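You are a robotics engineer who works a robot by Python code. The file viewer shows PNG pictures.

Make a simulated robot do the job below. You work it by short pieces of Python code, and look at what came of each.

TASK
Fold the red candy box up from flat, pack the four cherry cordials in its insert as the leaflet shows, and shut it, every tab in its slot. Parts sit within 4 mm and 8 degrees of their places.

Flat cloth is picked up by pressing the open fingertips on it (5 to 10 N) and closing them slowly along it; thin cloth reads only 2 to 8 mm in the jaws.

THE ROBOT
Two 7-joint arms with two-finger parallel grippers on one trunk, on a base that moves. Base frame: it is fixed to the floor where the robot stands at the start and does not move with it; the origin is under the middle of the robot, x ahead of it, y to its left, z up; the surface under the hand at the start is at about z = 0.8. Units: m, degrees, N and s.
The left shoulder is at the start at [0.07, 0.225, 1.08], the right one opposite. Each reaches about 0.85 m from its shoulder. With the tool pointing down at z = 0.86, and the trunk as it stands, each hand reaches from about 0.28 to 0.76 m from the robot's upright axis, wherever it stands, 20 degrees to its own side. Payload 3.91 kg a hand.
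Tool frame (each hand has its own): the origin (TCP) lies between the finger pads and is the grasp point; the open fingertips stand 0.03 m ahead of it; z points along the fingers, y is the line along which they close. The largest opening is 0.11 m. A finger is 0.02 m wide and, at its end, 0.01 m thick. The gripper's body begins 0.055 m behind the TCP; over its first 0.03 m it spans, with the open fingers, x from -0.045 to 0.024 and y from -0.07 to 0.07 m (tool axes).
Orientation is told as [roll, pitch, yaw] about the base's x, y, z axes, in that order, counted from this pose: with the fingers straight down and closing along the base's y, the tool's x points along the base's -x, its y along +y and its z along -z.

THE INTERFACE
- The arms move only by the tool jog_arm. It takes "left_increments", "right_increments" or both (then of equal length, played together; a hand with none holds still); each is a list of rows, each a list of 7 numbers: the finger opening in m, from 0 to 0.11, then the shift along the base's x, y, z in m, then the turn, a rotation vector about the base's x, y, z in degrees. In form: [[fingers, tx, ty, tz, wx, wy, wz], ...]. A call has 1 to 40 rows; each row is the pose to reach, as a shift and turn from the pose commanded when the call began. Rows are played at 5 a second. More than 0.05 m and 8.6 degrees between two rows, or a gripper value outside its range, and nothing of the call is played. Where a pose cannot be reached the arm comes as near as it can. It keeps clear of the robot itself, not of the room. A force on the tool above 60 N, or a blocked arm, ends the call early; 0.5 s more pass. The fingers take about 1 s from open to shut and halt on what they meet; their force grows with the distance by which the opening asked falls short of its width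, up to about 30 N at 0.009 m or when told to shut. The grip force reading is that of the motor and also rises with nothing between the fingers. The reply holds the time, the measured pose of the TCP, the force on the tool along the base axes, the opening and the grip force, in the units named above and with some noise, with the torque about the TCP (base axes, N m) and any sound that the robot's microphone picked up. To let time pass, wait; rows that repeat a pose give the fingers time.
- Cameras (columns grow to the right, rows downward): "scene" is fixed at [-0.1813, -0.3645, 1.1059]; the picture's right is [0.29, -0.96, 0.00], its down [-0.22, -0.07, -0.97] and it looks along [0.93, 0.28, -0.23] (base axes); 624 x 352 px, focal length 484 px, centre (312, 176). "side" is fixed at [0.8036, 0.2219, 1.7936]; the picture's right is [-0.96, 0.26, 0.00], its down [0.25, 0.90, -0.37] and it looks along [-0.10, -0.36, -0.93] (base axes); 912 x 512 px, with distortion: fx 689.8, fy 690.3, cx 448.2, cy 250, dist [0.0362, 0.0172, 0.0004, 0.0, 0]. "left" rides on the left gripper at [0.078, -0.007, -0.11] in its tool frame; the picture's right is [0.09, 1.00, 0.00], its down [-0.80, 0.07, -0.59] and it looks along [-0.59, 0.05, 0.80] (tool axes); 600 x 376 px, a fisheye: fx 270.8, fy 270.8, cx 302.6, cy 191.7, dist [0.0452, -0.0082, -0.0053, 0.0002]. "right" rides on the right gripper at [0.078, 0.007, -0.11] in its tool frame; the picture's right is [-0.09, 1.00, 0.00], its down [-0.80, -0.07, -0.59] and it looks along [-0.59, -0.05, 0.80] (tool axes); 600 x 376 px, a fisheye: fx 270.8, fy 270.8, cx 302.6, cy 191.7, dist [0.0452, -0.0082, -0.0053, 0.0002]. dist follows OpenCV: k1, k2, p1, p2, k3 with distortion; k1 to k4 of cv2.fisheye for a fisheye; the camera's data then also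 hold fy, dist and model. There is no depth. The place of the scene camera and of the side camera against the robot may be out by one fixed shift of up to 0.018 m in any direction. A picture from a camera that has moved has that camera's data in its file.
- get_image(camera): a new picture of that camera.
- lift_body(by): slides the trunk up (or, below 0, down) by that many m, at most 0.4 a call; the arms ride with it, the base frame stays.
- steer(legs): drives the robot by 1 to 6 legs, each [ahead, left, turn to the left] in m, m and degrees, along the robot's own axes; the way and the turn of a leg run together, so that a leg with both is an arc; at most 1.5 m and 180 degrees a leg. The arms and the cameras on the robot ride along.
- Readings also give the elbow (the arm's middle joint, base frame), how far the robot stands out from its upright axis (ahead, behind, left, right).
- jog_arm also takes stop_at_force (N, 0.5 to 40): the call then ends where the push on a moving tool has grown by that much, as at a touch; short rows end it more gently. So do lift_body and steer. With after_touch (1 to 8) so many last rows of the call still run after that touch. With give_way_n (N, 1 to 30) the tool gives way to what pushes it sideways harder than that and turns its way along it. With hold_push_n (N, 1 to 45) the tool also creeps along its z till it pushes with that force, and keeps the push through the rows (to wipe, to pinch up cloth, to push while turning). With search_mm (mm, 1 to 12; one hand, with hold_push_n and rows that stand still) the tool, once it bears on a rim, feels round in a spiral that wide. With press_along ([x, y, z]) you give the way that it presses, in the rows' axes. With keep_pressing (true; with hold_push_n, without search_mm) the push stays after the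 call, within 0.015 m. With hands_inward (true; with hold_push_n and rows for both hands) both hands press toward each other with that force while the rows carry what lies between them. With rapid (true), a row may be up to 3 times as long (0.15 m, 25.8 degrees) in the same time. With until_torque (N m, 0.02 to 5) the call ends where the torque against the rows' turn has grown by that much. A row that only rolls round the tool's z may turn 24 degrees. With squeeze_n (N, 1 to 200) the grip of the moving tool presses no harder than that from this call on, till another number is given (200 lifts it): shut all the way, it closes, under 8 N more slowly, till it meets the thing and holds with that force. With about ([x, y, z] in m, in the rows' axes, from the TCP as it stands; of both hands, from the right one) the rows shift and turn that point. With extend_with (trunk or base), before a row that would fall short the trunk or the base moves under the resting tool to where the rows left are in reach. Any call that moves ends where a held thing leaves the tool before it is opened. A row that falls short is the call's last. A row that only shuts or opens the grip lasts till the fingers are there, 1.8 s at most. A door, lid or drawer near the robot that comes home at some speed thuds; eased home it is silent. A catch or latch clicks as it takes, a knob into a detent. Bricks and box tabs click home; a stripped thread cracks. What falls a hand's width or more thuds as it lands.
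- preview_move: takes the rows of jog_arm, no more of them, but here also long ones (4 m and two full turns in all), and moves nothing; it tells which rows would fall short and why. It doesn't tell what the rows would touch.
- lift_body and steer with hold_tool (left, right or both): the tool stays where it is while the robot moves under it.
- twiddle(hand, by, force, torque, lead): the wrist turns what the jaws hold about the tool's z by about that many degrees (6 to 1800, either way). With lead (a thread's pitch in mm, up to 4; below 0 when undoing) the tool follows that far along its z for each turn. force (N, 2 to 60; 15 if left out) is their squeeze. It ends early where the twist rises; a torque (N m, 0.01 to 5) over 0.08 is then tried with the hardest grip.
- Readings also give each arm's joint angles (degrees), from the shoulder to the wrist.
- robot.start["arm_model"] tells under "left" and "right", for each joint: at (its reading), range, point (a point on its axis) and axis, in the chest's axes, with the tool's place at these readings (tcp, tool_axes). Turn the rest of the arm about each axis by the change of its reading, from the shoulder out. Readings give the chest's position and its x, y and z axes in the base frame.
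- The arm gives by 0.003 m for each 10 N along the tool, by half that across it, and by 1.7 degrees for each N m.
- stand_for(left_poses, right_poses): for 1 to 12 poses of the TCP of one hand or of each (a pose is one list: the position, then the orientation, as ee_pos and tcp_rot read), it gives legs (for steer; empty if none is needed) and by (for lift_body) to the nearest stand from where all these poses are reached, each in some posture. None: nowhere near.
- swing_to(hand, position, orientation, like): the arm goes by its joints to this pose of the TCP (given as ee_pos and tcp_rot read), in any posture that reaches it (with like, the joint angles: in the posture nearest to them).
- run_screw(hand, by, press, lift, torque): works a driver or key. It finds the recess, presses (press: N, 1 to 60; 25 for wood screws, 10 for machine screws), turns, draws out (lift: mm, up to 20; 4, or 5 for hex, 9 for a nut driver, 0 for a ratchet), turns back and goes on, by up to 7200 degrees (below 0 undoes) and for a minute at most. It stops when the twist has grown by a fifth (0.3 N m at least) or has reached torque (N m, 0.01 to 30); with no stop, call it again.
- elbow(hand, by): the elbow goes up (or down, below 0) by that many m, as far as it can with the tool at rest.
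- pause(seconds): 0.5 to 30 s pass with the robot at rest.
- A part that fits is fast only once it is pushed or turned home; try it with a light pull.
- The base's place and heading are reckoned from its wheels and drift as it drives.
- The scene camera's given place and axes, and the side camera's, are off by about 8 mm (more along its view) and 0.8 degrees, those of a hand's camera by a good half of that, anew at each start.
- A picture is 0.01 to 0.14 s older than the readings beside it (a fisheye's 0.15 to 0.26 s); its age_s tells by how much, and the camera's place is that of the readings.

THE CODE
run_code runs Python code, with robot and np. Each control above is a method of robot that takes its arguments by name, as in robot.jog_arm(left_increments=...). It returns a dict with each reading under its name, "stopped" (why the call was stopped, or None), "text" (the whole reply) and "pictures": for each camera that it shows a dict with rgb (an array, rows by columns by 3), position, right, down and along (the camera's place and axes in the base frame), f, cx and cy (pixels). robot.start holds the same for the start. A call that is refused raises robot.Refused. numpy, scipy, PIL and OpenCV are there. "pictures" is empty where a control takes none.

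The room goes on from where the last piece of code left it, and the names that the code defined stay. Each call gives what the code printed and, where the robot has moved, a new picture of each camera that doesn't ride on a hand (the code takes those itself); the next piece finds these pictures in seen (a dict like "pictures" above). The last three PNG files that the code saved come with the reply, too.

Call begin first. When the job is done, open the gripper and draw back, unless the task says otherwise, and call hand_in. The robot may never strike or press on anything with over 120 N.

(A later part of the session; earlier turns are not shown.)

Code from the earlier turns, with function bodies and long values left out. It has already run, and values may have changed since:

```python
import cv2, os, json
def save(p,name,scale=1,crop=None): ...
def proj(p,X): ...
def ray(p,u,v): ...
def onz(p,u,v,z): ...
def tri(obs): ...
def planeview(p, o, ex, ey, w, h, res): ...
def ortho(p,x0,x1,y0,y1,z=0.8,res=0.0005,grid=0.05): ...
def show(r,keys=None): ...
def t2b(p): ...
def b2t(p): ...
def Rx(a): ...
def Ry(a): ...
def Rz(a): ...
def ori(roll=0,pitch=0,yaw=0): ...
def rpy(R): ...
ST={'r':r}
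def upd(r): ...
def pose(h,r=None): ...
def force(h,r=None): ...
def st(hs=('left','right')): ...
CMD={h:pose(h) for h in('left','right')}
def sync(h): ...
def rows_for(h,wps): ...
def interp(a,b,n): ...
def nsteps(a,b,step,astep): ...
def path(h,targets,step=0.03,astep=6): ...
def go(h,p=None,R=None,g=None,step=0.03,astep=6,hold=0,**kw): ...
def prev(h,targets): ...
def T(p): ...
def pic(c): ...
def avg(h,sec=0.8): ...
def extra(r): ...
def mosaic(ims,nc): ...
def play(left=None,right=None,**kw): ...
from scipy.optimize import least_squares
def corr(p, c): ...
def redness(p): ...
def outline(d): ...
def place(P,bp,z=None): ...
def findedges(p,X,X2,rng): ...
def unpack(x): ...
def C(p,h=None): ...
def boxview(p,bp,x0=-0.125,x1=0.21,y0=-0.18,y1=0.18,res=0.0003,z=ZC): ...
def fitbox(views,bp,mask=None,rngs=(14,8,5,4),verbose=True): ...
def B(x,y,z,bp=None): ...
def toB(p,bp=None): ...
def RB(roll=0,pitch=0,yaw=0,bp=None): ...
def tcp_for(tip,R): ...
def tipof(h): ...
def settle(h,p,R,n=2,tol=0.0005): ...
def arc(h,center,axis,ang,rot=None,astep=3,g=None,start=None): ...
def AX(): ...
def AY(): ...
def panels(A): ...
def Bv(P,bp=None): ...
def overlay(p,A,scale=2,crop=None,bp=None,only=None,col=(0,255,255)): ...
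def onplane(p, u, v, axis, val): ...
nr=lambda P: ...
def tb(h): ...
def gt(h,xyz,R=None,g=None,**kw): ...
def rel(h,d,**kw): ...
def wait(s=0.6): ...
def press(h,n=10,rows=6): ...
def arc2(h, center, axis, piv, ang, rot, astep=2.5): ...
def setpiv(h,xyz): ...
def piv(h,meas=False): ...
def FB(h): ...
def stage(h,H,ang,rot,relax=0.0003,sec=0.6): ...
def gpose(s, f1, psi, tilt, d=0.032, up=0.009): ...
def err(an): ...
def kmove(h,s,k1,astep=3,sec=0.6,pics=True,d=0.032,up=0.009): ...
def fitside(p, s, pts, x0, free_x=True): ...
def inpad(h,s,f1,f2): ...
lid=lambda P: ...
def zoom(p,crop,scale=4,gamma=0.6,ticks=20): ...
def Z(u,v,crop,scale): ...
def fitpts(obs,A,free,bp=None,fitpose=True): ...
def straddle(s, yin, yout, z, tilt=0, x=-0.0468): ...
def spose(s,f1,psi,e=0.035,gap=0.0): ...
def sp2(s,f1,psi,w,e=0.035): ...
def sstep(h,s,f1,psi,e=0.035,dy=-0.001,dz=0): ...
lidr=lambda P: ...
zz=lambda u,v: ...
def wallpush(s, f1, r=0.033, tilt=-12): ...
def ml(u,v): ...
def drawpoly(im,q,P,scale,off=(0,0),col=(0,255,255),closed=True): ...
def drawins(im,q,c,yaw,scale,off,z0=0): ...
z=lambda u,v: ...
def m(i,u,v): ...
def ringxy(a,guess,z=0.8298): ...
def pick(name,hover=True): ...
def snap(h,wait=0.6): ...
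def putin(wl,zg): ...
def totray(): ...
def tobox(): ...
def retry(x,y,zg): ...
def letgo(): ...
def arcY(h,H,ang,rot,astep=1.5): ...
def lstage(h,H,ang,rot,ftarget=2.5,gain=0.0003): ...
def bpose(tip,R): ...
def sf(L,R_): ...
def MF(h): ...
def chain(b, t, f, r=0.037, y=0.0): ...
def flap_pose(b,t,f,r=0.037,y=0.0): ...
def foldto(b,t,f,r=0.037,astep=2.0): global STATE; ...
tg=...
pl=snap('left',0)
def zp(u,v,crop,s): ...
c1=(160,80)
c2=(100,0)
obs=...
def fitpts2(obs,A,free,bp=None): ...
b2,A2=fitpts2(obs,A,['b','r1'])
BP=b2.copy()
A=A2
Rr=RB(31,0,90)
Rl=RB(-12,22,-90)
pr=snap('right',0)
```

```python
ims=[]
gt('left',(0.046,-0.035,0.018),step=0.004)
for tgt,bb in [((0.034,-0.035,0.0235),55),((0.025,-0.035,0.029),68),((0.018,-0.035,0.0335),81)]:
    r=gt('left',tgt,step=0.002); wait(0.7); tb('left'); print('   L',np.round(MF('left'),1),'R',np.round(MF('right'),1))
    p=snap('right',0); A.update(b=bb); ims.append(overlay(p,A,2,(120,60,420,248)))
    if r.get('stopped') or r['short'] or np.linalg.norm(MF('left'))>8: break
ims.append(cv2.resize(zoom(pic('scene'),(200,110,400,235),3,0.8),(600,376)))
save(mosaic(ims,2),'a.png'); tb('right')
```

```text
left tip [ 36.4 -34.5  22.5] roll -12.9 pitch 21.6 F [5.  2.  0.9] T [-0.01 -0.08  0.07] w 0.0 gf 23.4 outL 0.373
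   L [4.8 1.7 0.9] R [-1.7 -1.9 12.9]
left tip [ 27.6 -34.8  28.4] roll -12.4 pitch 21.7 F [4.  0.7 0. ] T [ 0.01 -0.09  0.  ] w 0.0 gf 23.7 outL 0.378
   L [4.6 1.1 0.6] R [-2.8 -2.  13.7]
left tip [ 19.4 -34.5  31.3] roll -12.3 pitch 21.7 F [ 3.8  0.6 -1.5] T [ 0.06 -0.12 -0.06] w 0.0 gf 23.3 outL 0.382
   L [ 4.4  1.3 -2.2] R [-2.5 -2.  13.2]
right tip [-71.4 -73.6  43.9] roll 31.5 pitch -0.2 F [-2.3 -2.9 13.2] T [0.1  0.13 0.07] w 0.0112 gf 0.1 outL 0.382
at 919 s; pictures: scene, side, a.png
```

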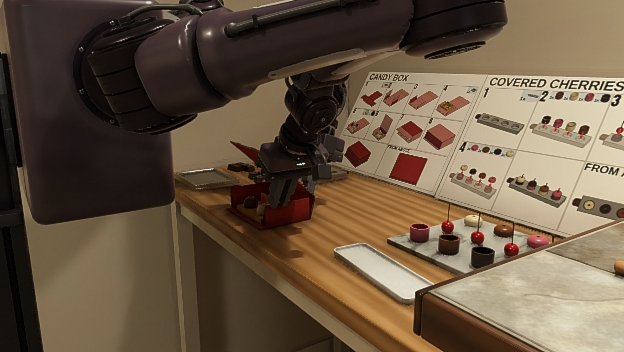

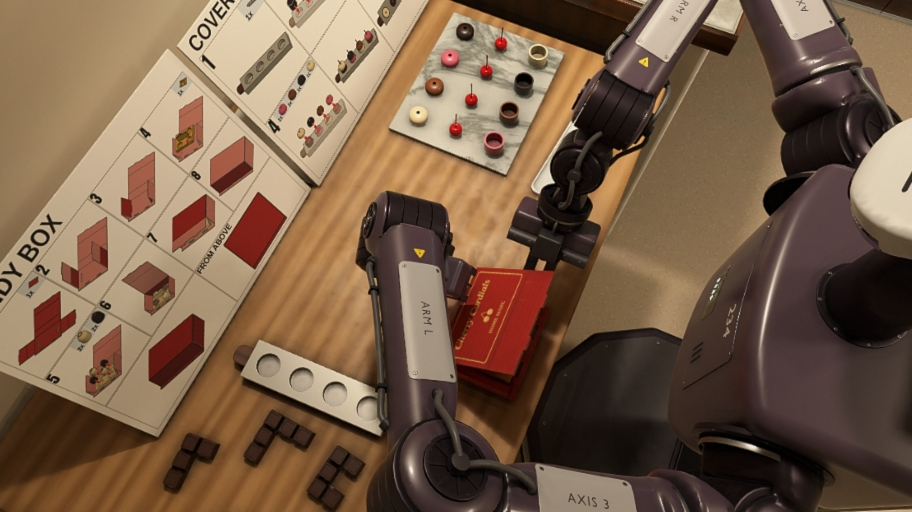

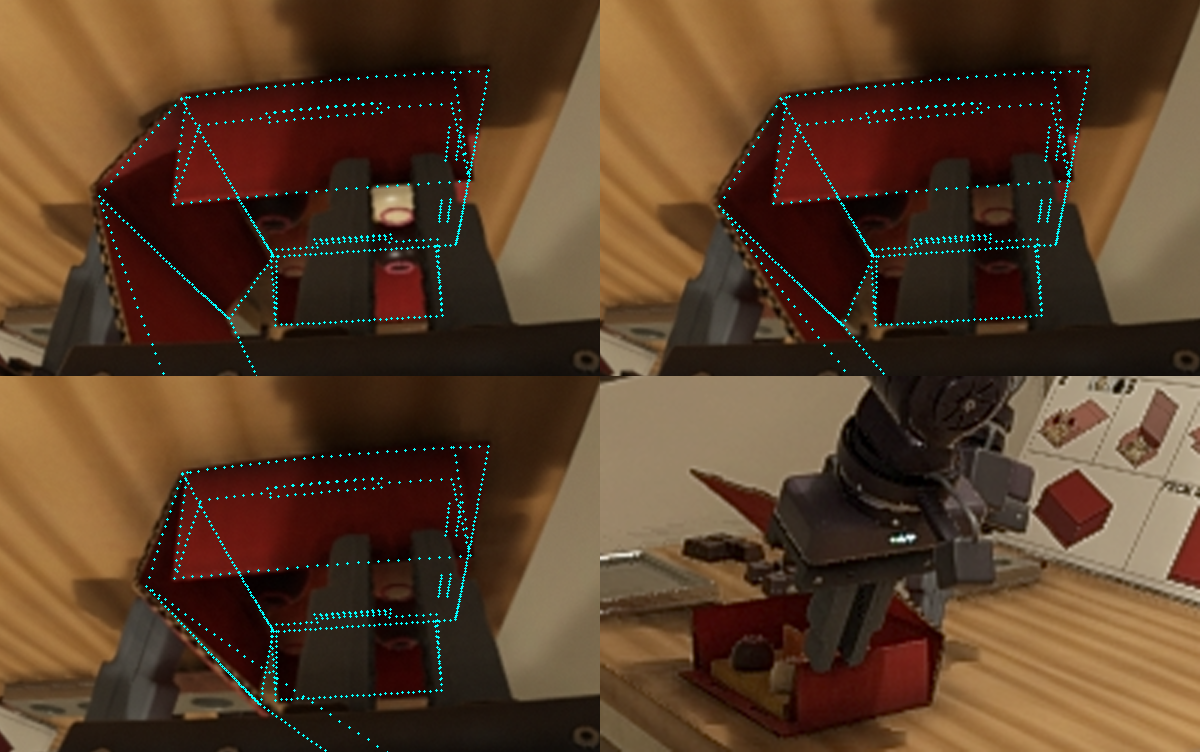

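```python
ims=[]
for tgt,bb in [((0.013,-0.035,0.0345),85),((0.0095,-0.035,0.035),90),((0.007,-0.035,0.035),92)]:
    r=gt('left',tgt,step=0.0015); wait(0.7); tb('left'); print('   L',np.round(MF('left'),1),'R',np.round(MF('right'),1))
    p=snap('right',0); A.update(b=bb,t=57); ims.append(zoom(p,(140,80,340,205),3,0.6))
    if r.get('stopped') or r['short'] or np.linalg.norm(MF('left'))>7: break
ims.append(cv2.resize(zoom(pic('scene'),(200,110,400,235),3,0.8),(600,375)))
save(mosaic(ims,2),'a.png'); tb('right'); save(overlay(snap('left',0),A,2),'b.png')
```

```text
left tip [ 15.1 -32.4  34.1] roll -12.5 pitch 21.7 F [ 4.6  1.2 -1.3] T [ 0.03 -0.11 -0.03] w 0.0 gf 23.4 outL 0.386
   L [ 4.3  1.3 -0.1] R [-2.7 -2.  13.6]
left tip [ 11.8 -33.   34.5] roll -12.3 pitch 21.7 F [4.4 2.7 1.1] T [ 0.08 -0.13 -0.08] w 0.0 gf 23.7 outL 0.387
   L [4.4 2.6 0.4] R [-2.8 -2.3 13.6]
left tip [  9.3 -32.7  33.5] roll -12.3 pitch 21.5 F [ 5.3  2.7 -1.1] T [ 0.04 -0.14 -0.1 ] w 0.0 gf 22.7 outL 0.389
   L [ 5.2  2.4 -0.2] R [-2.8 -3.  13.7]
right tip [-71.7 -73.5  43.9] roll 31.5 pitch -0.1 F [-2.7 -2.2 14.3] T [0.14 0.13 0.04] w 0.0112 gf 0.2 outL 0.389
at 923 s; pictures: scene, side, a.png, b.png
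```

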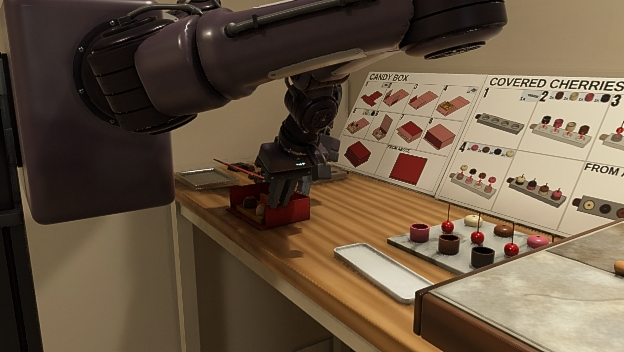

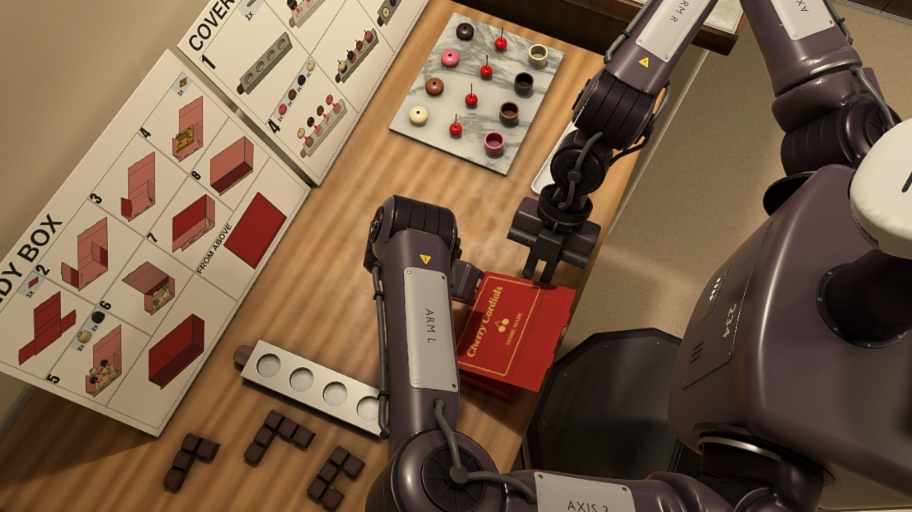

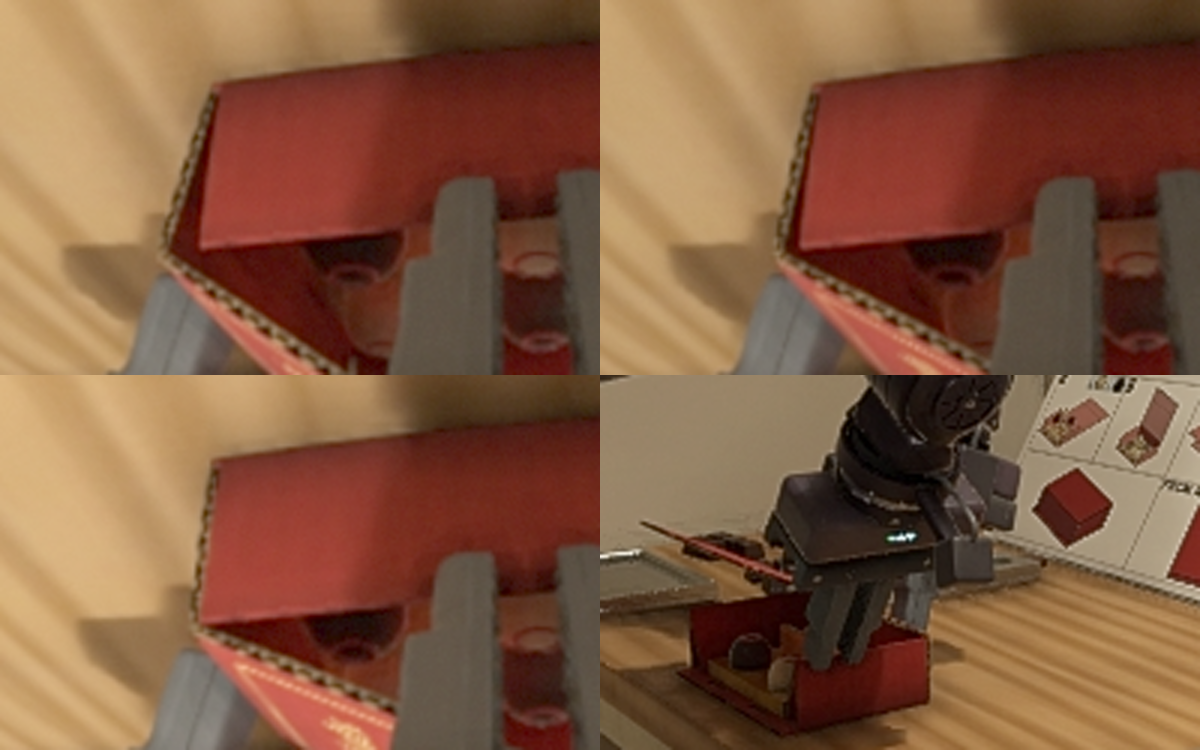

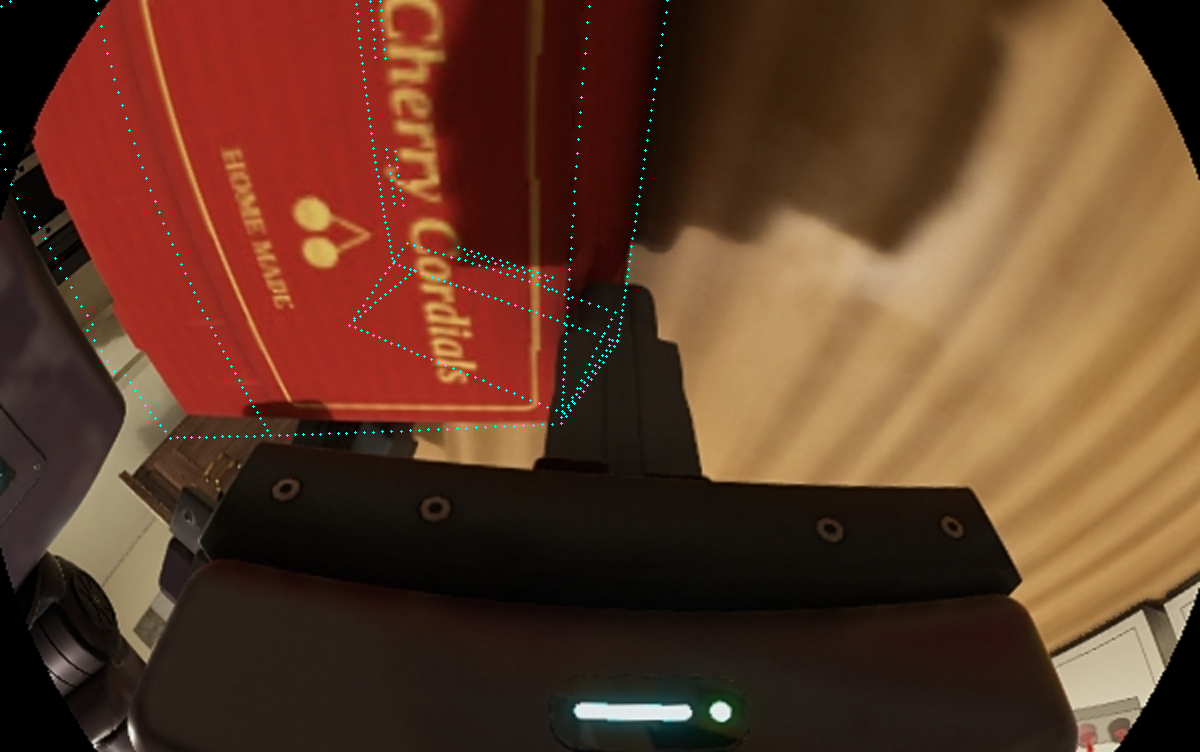

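```python
r=gt('left',(0.0052,-0.035,0.035),step=0.001); wait(3); tb('left'); print('   L',np.round(MF('left'),1),'R',np.round(MF('right'),1))
ims=[zoom(snap('right',0),(140,80,340,205),3,0.6)]
r=gt('left',(0.024,-0.035,0.031),step=0.002); r=gt('left',(0.04,-0.035,0.031),step=0.004); wait(1); tb('left')
p=snap('right',0); ims.append(zoom(p,(140,80,340,205),3,0.6)); A.update(b=73,t=62)
save(mosaic(ims,2),'a.png'); save(overlay(p,A,2),'b.png'); save(overlay(snap('left',0),A,2),'c.png')
```

```text
left tip [  8.1 -33.3  33.9] roll -12.2 pitch 21.6 F [ 6.1  3.3 -0.9] T [ 0.08 -0.16 -0.09] w 0.0 gf 23.1 outL 0.389
   L [ 6.6  3.2 -0.2] R [-3.5 -2.8 13.9]
left tip [ 40.4 -35.1  29.6] roll -12.6 pitch 21.9 F [-0.2 -0.6 -0.5] T [-0.06 -0.01  0.02] w 0.0 gf 23.6 outL 0.368
at 931 s; pictures: scene, side, a.png, b.png, c.png
```

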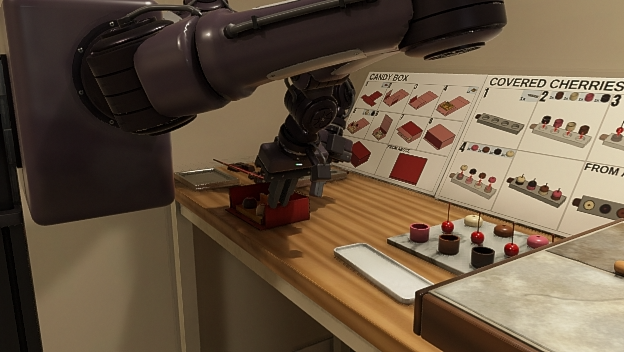

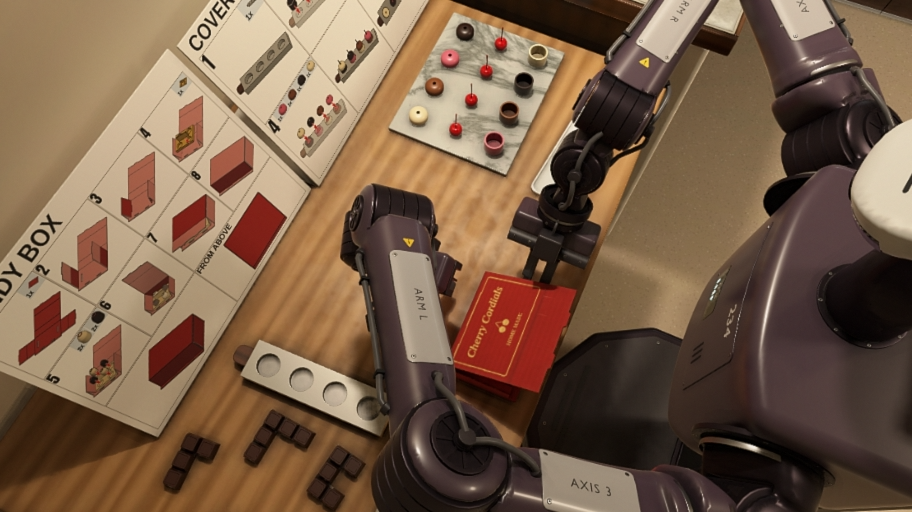

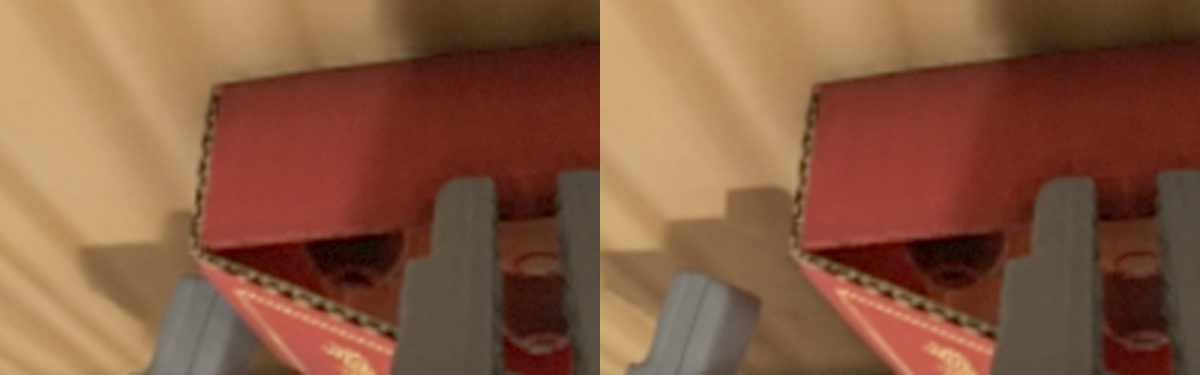

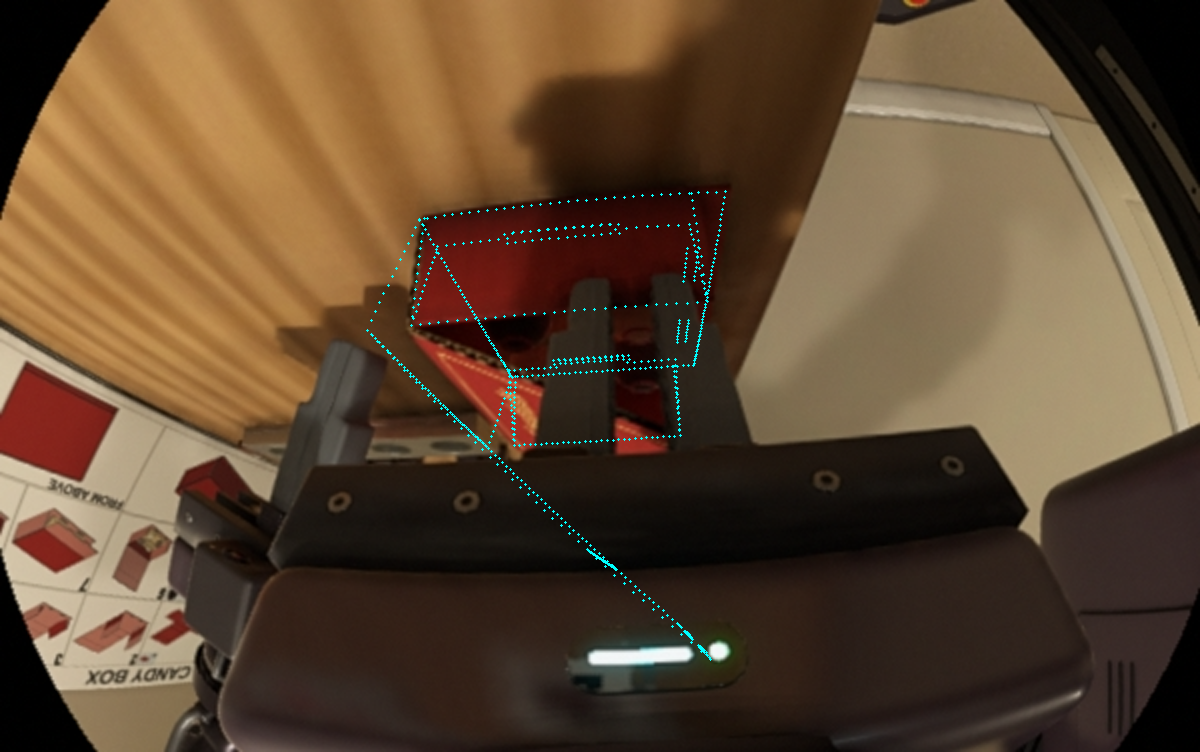

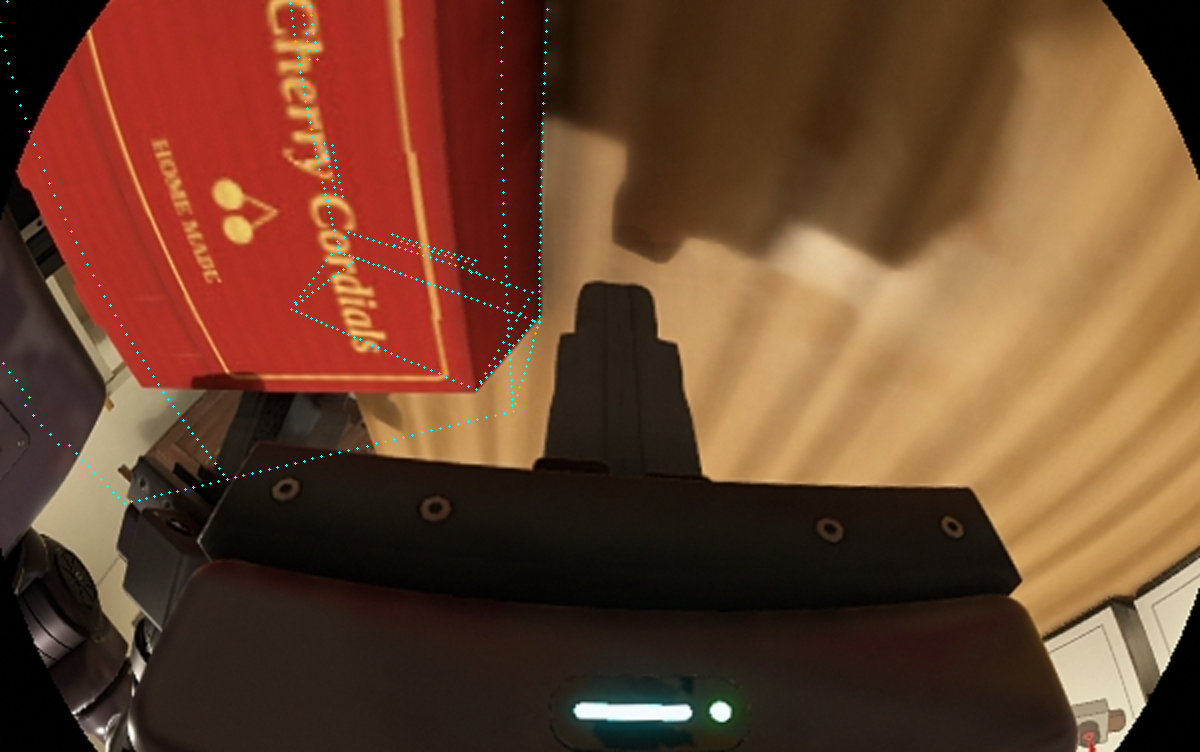

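```python
sync('right'); r=rel('right',[0,-0.003,0.006],step=0.002); r=rel('right',[0,-0.03,0.008],step=0.006); wait(1.5); tb('right')
p=snap('right',0); A.update(b=90,t=62); save(overlay(p,A,2),'a.png'); save(zoom(pic('scene'),(200,110,400,235),5,0.7),'b.png'); save(overlay(snap('left',0),A,2),'c.png')
```

```text
right tip [ -70.7 -106.4   52.8] roll 31.0 pitch 0.0 F [-0.1  0.8  0.2] T [-0.    0.04 -0.01] w 0.0111 gf 0.1 outL 0.368
at 935 s; pictures: scene, side, a.png, b.png, c.png
```

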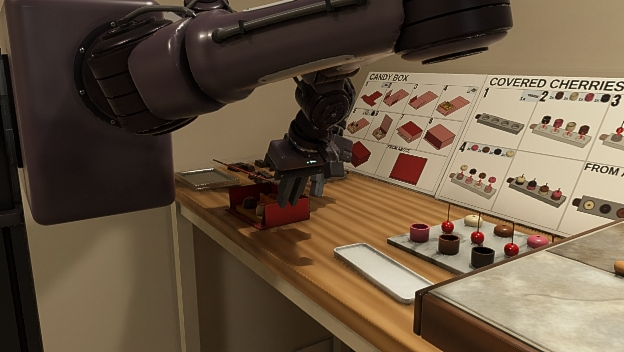

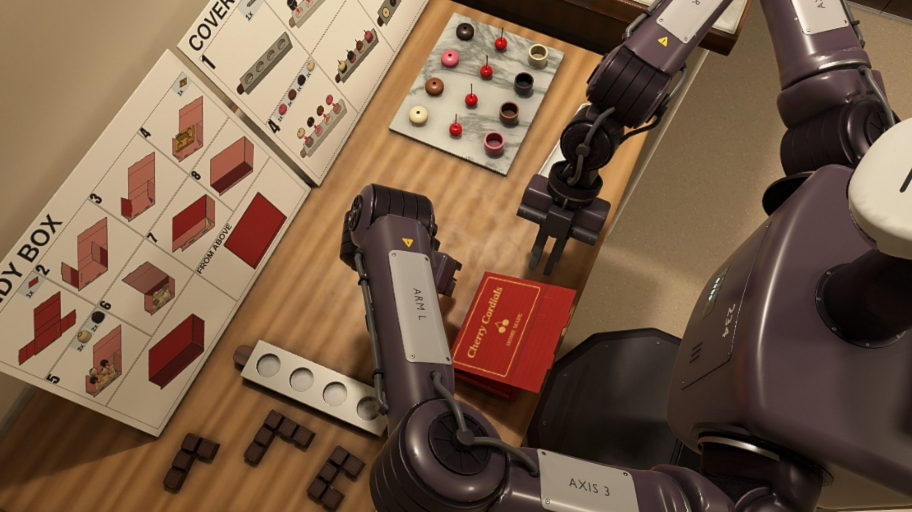

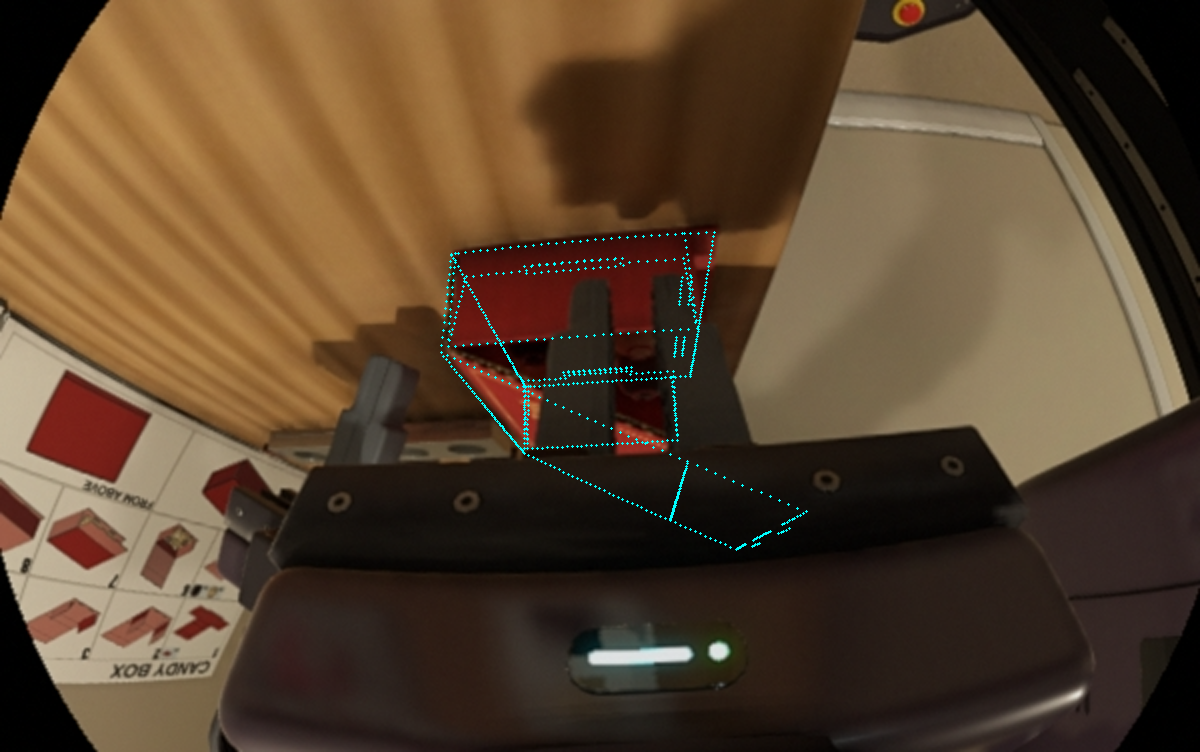

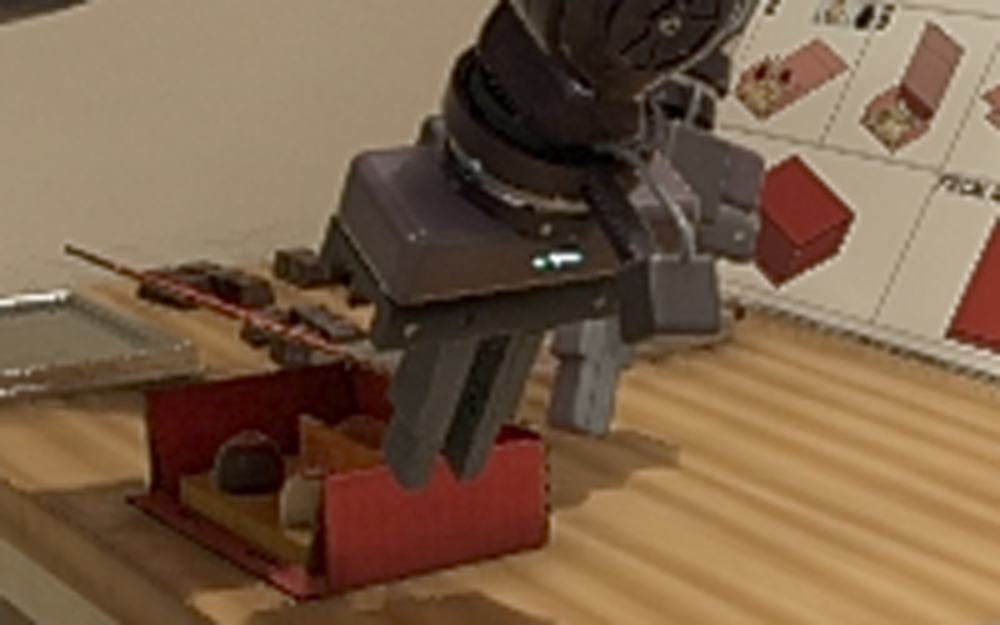

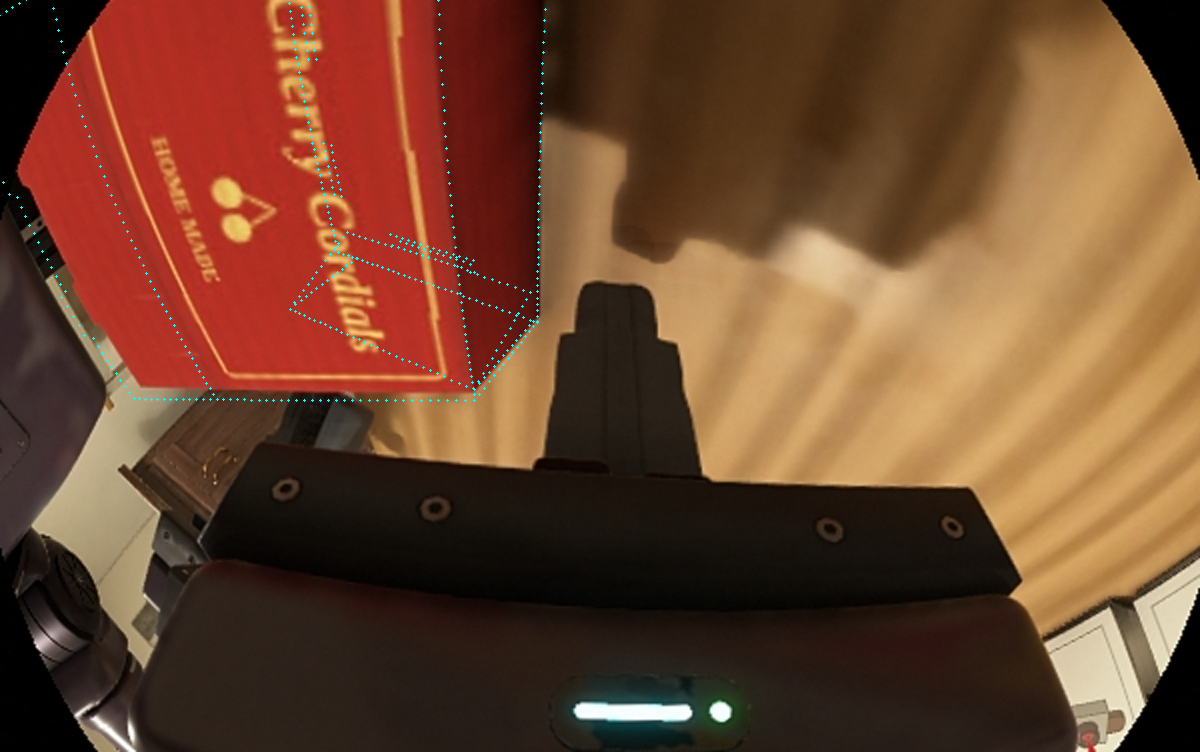

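```python
r=gt('right',(-0.10,-0.15,0.08),step=0.02,g=0.0)
Rl=RB(0,22,-90)
tg=[(tcp_for(B(0.04,-0.02,0.11),Rl),Rl,0.0),(tcp_for(B(0.0,-0.005,0.11),Rl),Rl,0.066),(tcp_for(B(-0.0245,-0.005,0.085),Rl),Rl,0.066)]
r=prev('left',tg+[(tcp_for(B(-0.0245,-0.005,0.034),Rl),Rl,0.066)])
if 'every row is in reach' in r['text']:
    r=play(left=path('left',tg,step=0.015)); settle('left',*CMD['left']); tb('left')
Rr=RB(8,-28,90)
prev('right',[(tcp_for(B(-0.17,-0.10,0.08),Rr),Rr),(tcp_for(B(-0.14,-0.008,0.06),Rr),Rr),(tcp_for(B(-0.135,-0.008,0.025),Rr),Rr),(tcp_for(B(-0.106,-0.008,0.012),Rr),Rr)])
save(overlay(snap('left'),A,2),'a.png'); save(overlay(snap('right',0),A,2),'b.png')
```

```text
preview: every row is in reach
left tip [-26.1  -5.2  84.7] roll -0.1 pitch 21.9 F [ 0.7 -0.3 -0.7] T [-0.02 -0.01 -0.03] w 0.066 gf 0.0 outL 0.363
preview: right hand would fall short: row 1, 2, 3, 4 (row 1: joint 4 at its end (1 is at the shoulder); short by 0.102 m and 35.0 degrees; the last pose is in reach with the trunk moved by 0.1 m; with extend_with the robot looks for a place from which the rows are in reach)
at 942 s; pictures: scene, side, a.png, b.png
```

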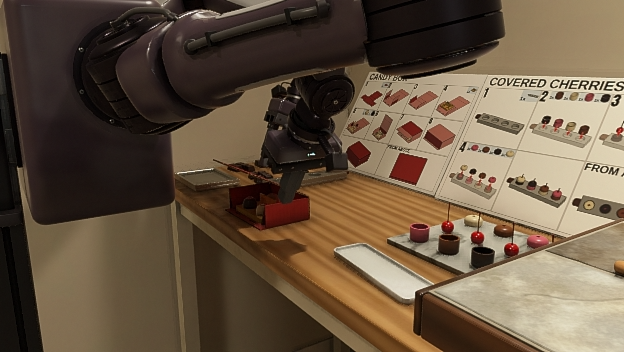

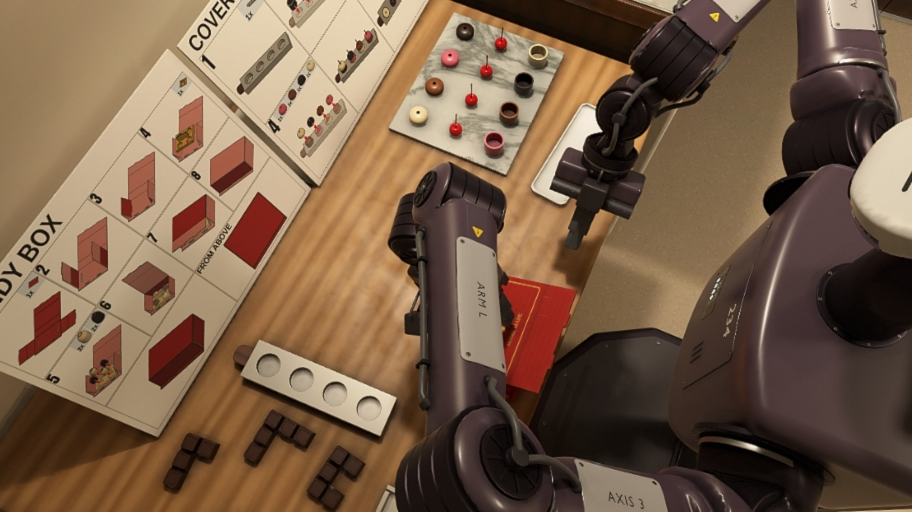

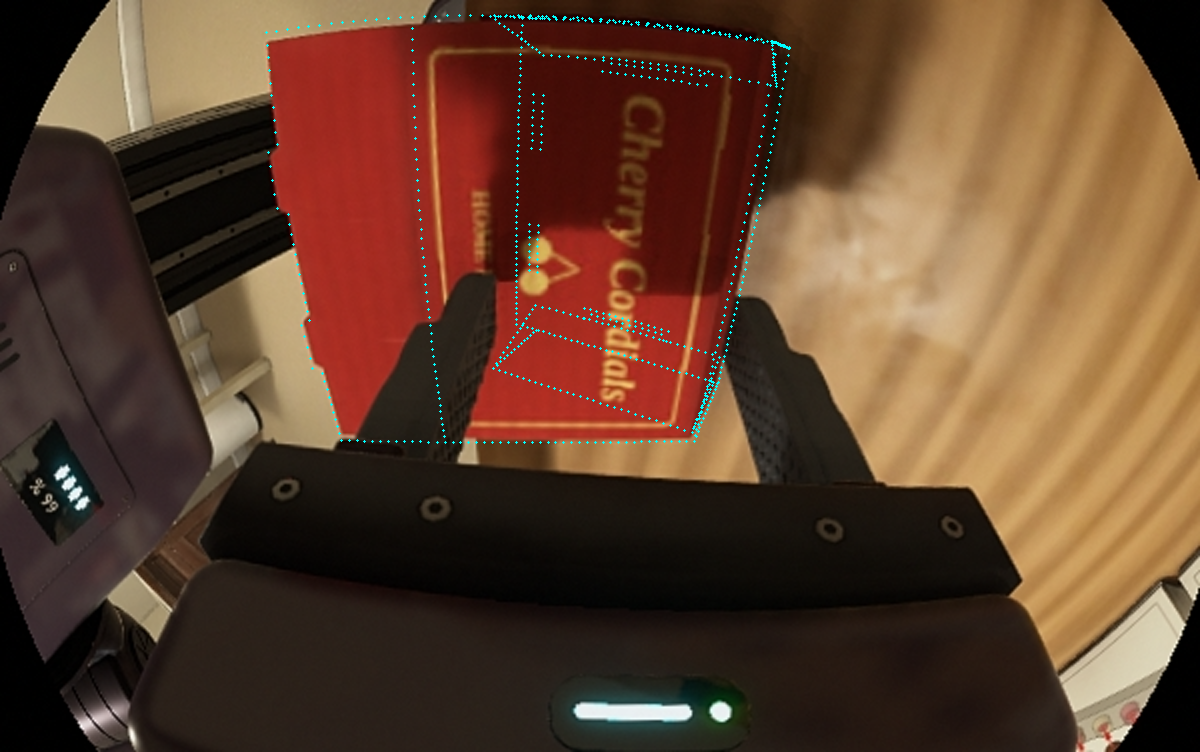

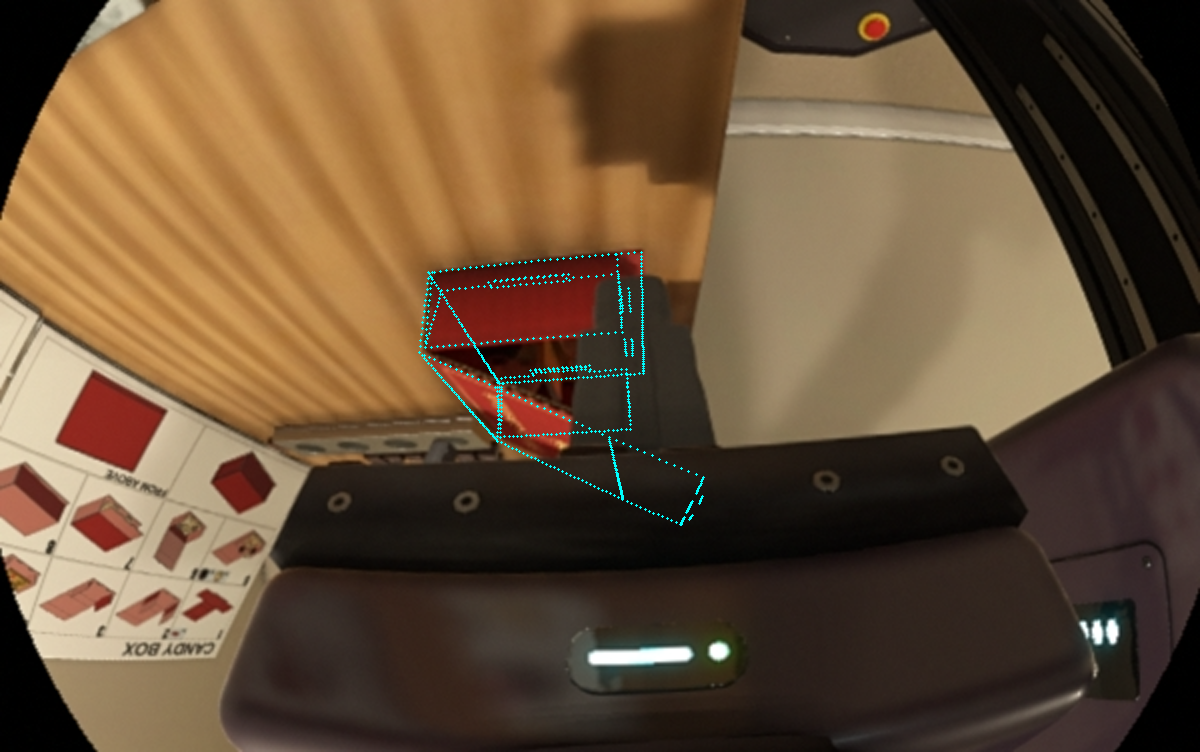

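```python
r=rel('left',[0.005,0,0.02],step=0.01)
r=upd(robot.steer(legs=[[-0.095,0.05,0]],hold_tool='both')); extra(r); sync('left'); sync('right')
print(r['robot x, y, heading'],np.round(b2t(r['robot x, y, heading'][:2]+[0]),3),r['stands out']); tb('left'); tb('right'); st()
Rr=RB(8,-28,90)
prev('right',[(tcp_for(B(-0.17,-0.10,0.08),Rr),Rr),(tcp_for(B(-0.14,-0.008,0.06),Rr),Rr),(tcp_for(B(-0.135,-0.008,0.025),Rr),Rr),(tcp_for(B(-0.106,-0.008,0.012),Rr),Rr)])
prev('left',[(tcp_for(B(-0.0245,-0.005,0.085),Rl),Rl,0.066),(tcp_for(B(-0.0245,-0.005,0.034),Rl),Rl,0.066)])
pl=snap('left'); pr=snap('right',0); save(overlay(pl,A,2),'a.png'); save(overlay(pr,A,2),'b.png')
```

```text
[0.3149, 0.2593, -40.0] [0.075 0.401 0.   ] [0.631, 0.265, 0.286, 0.565]
left tip [-18.4  -3.4 104.8] roll -0.1 pitch 21.9 F [-0.3  0.7 -0.1] T [ 0.01 -0.01  0.01] w 0.066 gf 0.1 outL 0.286
right tip [ -97.9 -150.    74.4] roll 30.9 pitch 0.5 F [ 0.3 -0.8 -0.3] T [ 0.02  0.04 -0.02] w 0.0 gf 23.7 outL 0.286
left p [0.5735 0.4154 0.9331] rpy [-21.9  -0.3 -90.5] F [-0.3  0.7 -0.1] T [ 0.01 -0.01  0.01] w 0.066 gf 0.1 elb [0.39 0.57 1.24] q [126, -9, -138, 65, -71, 74, 60]
right p [0.4827 0.2535 0.9006] rpy [  0.3 -30.9  90.1] F [ 0.3 -0.8 -0.3] T [ 0.02  0.04 -0.02] w 0.0 gf 23.7 elb [ 0.27 -0.09  1.14] q [119, 66, -112, 124, -59, 27, 66]
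preview: right hand would fall short: row 1, 2 (row 1: joint 4 at its end (1 is at the shoulder); short by 0.041 m and 14.0 degrees; another posture of the arm reaches the last pose; with extend_with the robot looks for a place from which the rows are in reach)
preview: every row is in reach
at 947 s; pictures: scene, side, a.png, b.png
```

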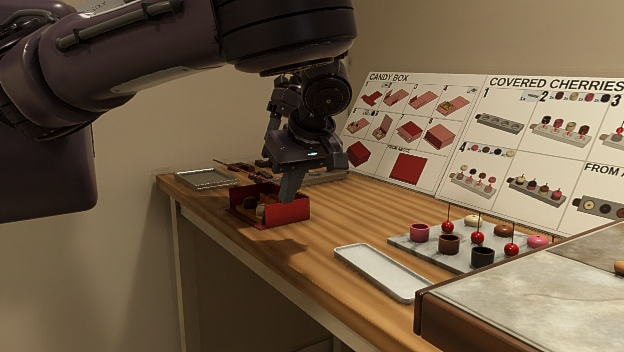

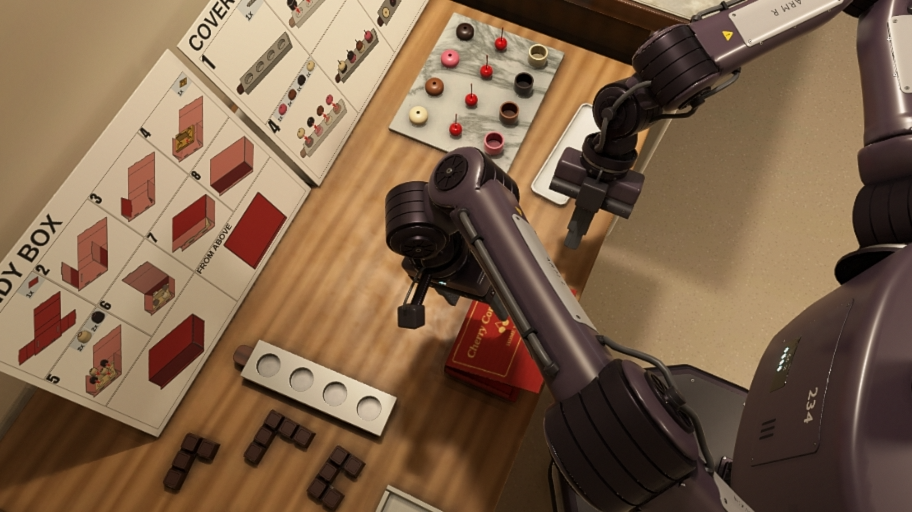

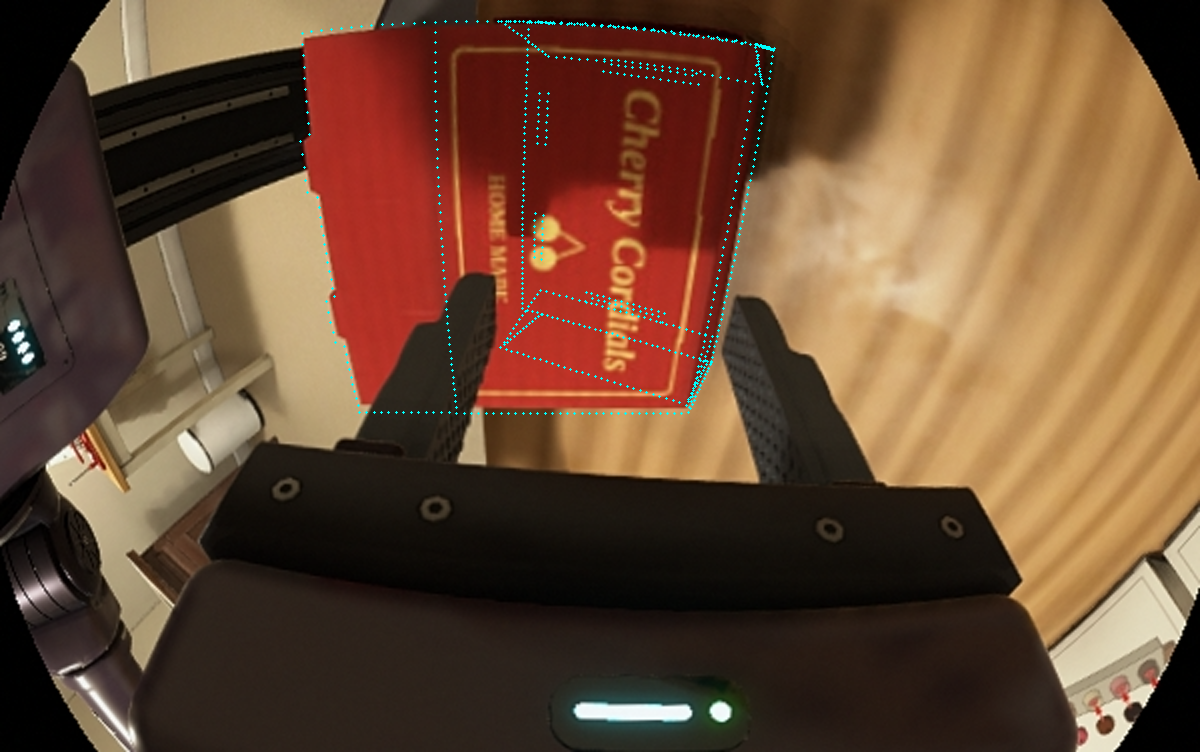

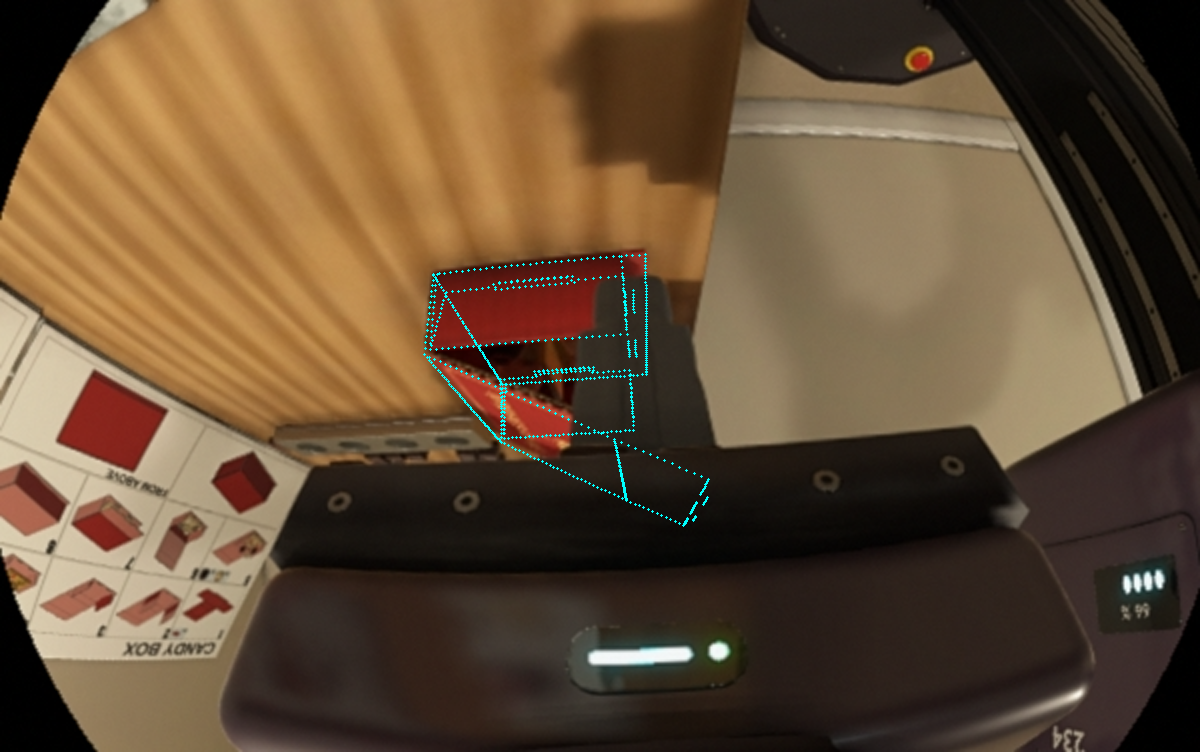

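```python
r=upd(robot.lift_body(by=0.09,hold_tool='both')); extra(r); sync('left'); sync('right'); st(); tb('left')
prev('right',[(tcp_for(B(-0.15,-0.11,0.075),Rr),Rr),(tcp_for(B(-0.14,-0.008,0.065),Rr),Rr),(tcp_for(B(-0.135,-0.008,0.025),Rr),Rr),(tcp_for(B(-0.106,-0.008,0.012),Rr),Rr)])
prev('left',[(tcp_for(B(-0.0245,-0.005,0.085),Rl),Rl,0.066),(tcp_for(B(-0.0245,-0.005,0.034),Rl),Rl,0.066)]); print(ST['r']['stands out'],ST['r']['chest position'])
```

```text
left p [0.5735 0.4157 0.9325] rpy [-22.   -0.3 -90.4] F [-0.6  0.3  0.1] T [ 0.04  0.03 -0.01] w 0.066 gf 0.1 elb [0.42 0.58 1.28] q [114, -5, -134, 66, -67, 60, 65]
right p [0.483  0.2526 0.9006] rpy [  0.3 -30.9  90.1] F [-0.1 -0.3  0.7] T [-0.01 -0.01 -0.02] w 0.0 gf 23.3 elb [ 0.29 -0.08  1.21] q [108, 64, -119, 121, -49, 17, 59]
left tip [-18.4  -3.2 104.2] roll -0.2 pitch 22.0 F [-0.6  0.3  0.1] T [ 0.04  0.03 -0.01] w 0.066 gf 0.1 outL 0.285
preview: every row is in reach
preview: every row is in reach
[0.63, 0.265, 0.285, 0.564] [0.3175, 0.2552, 1.1679]
at 949 s; pictures: scene, side
```

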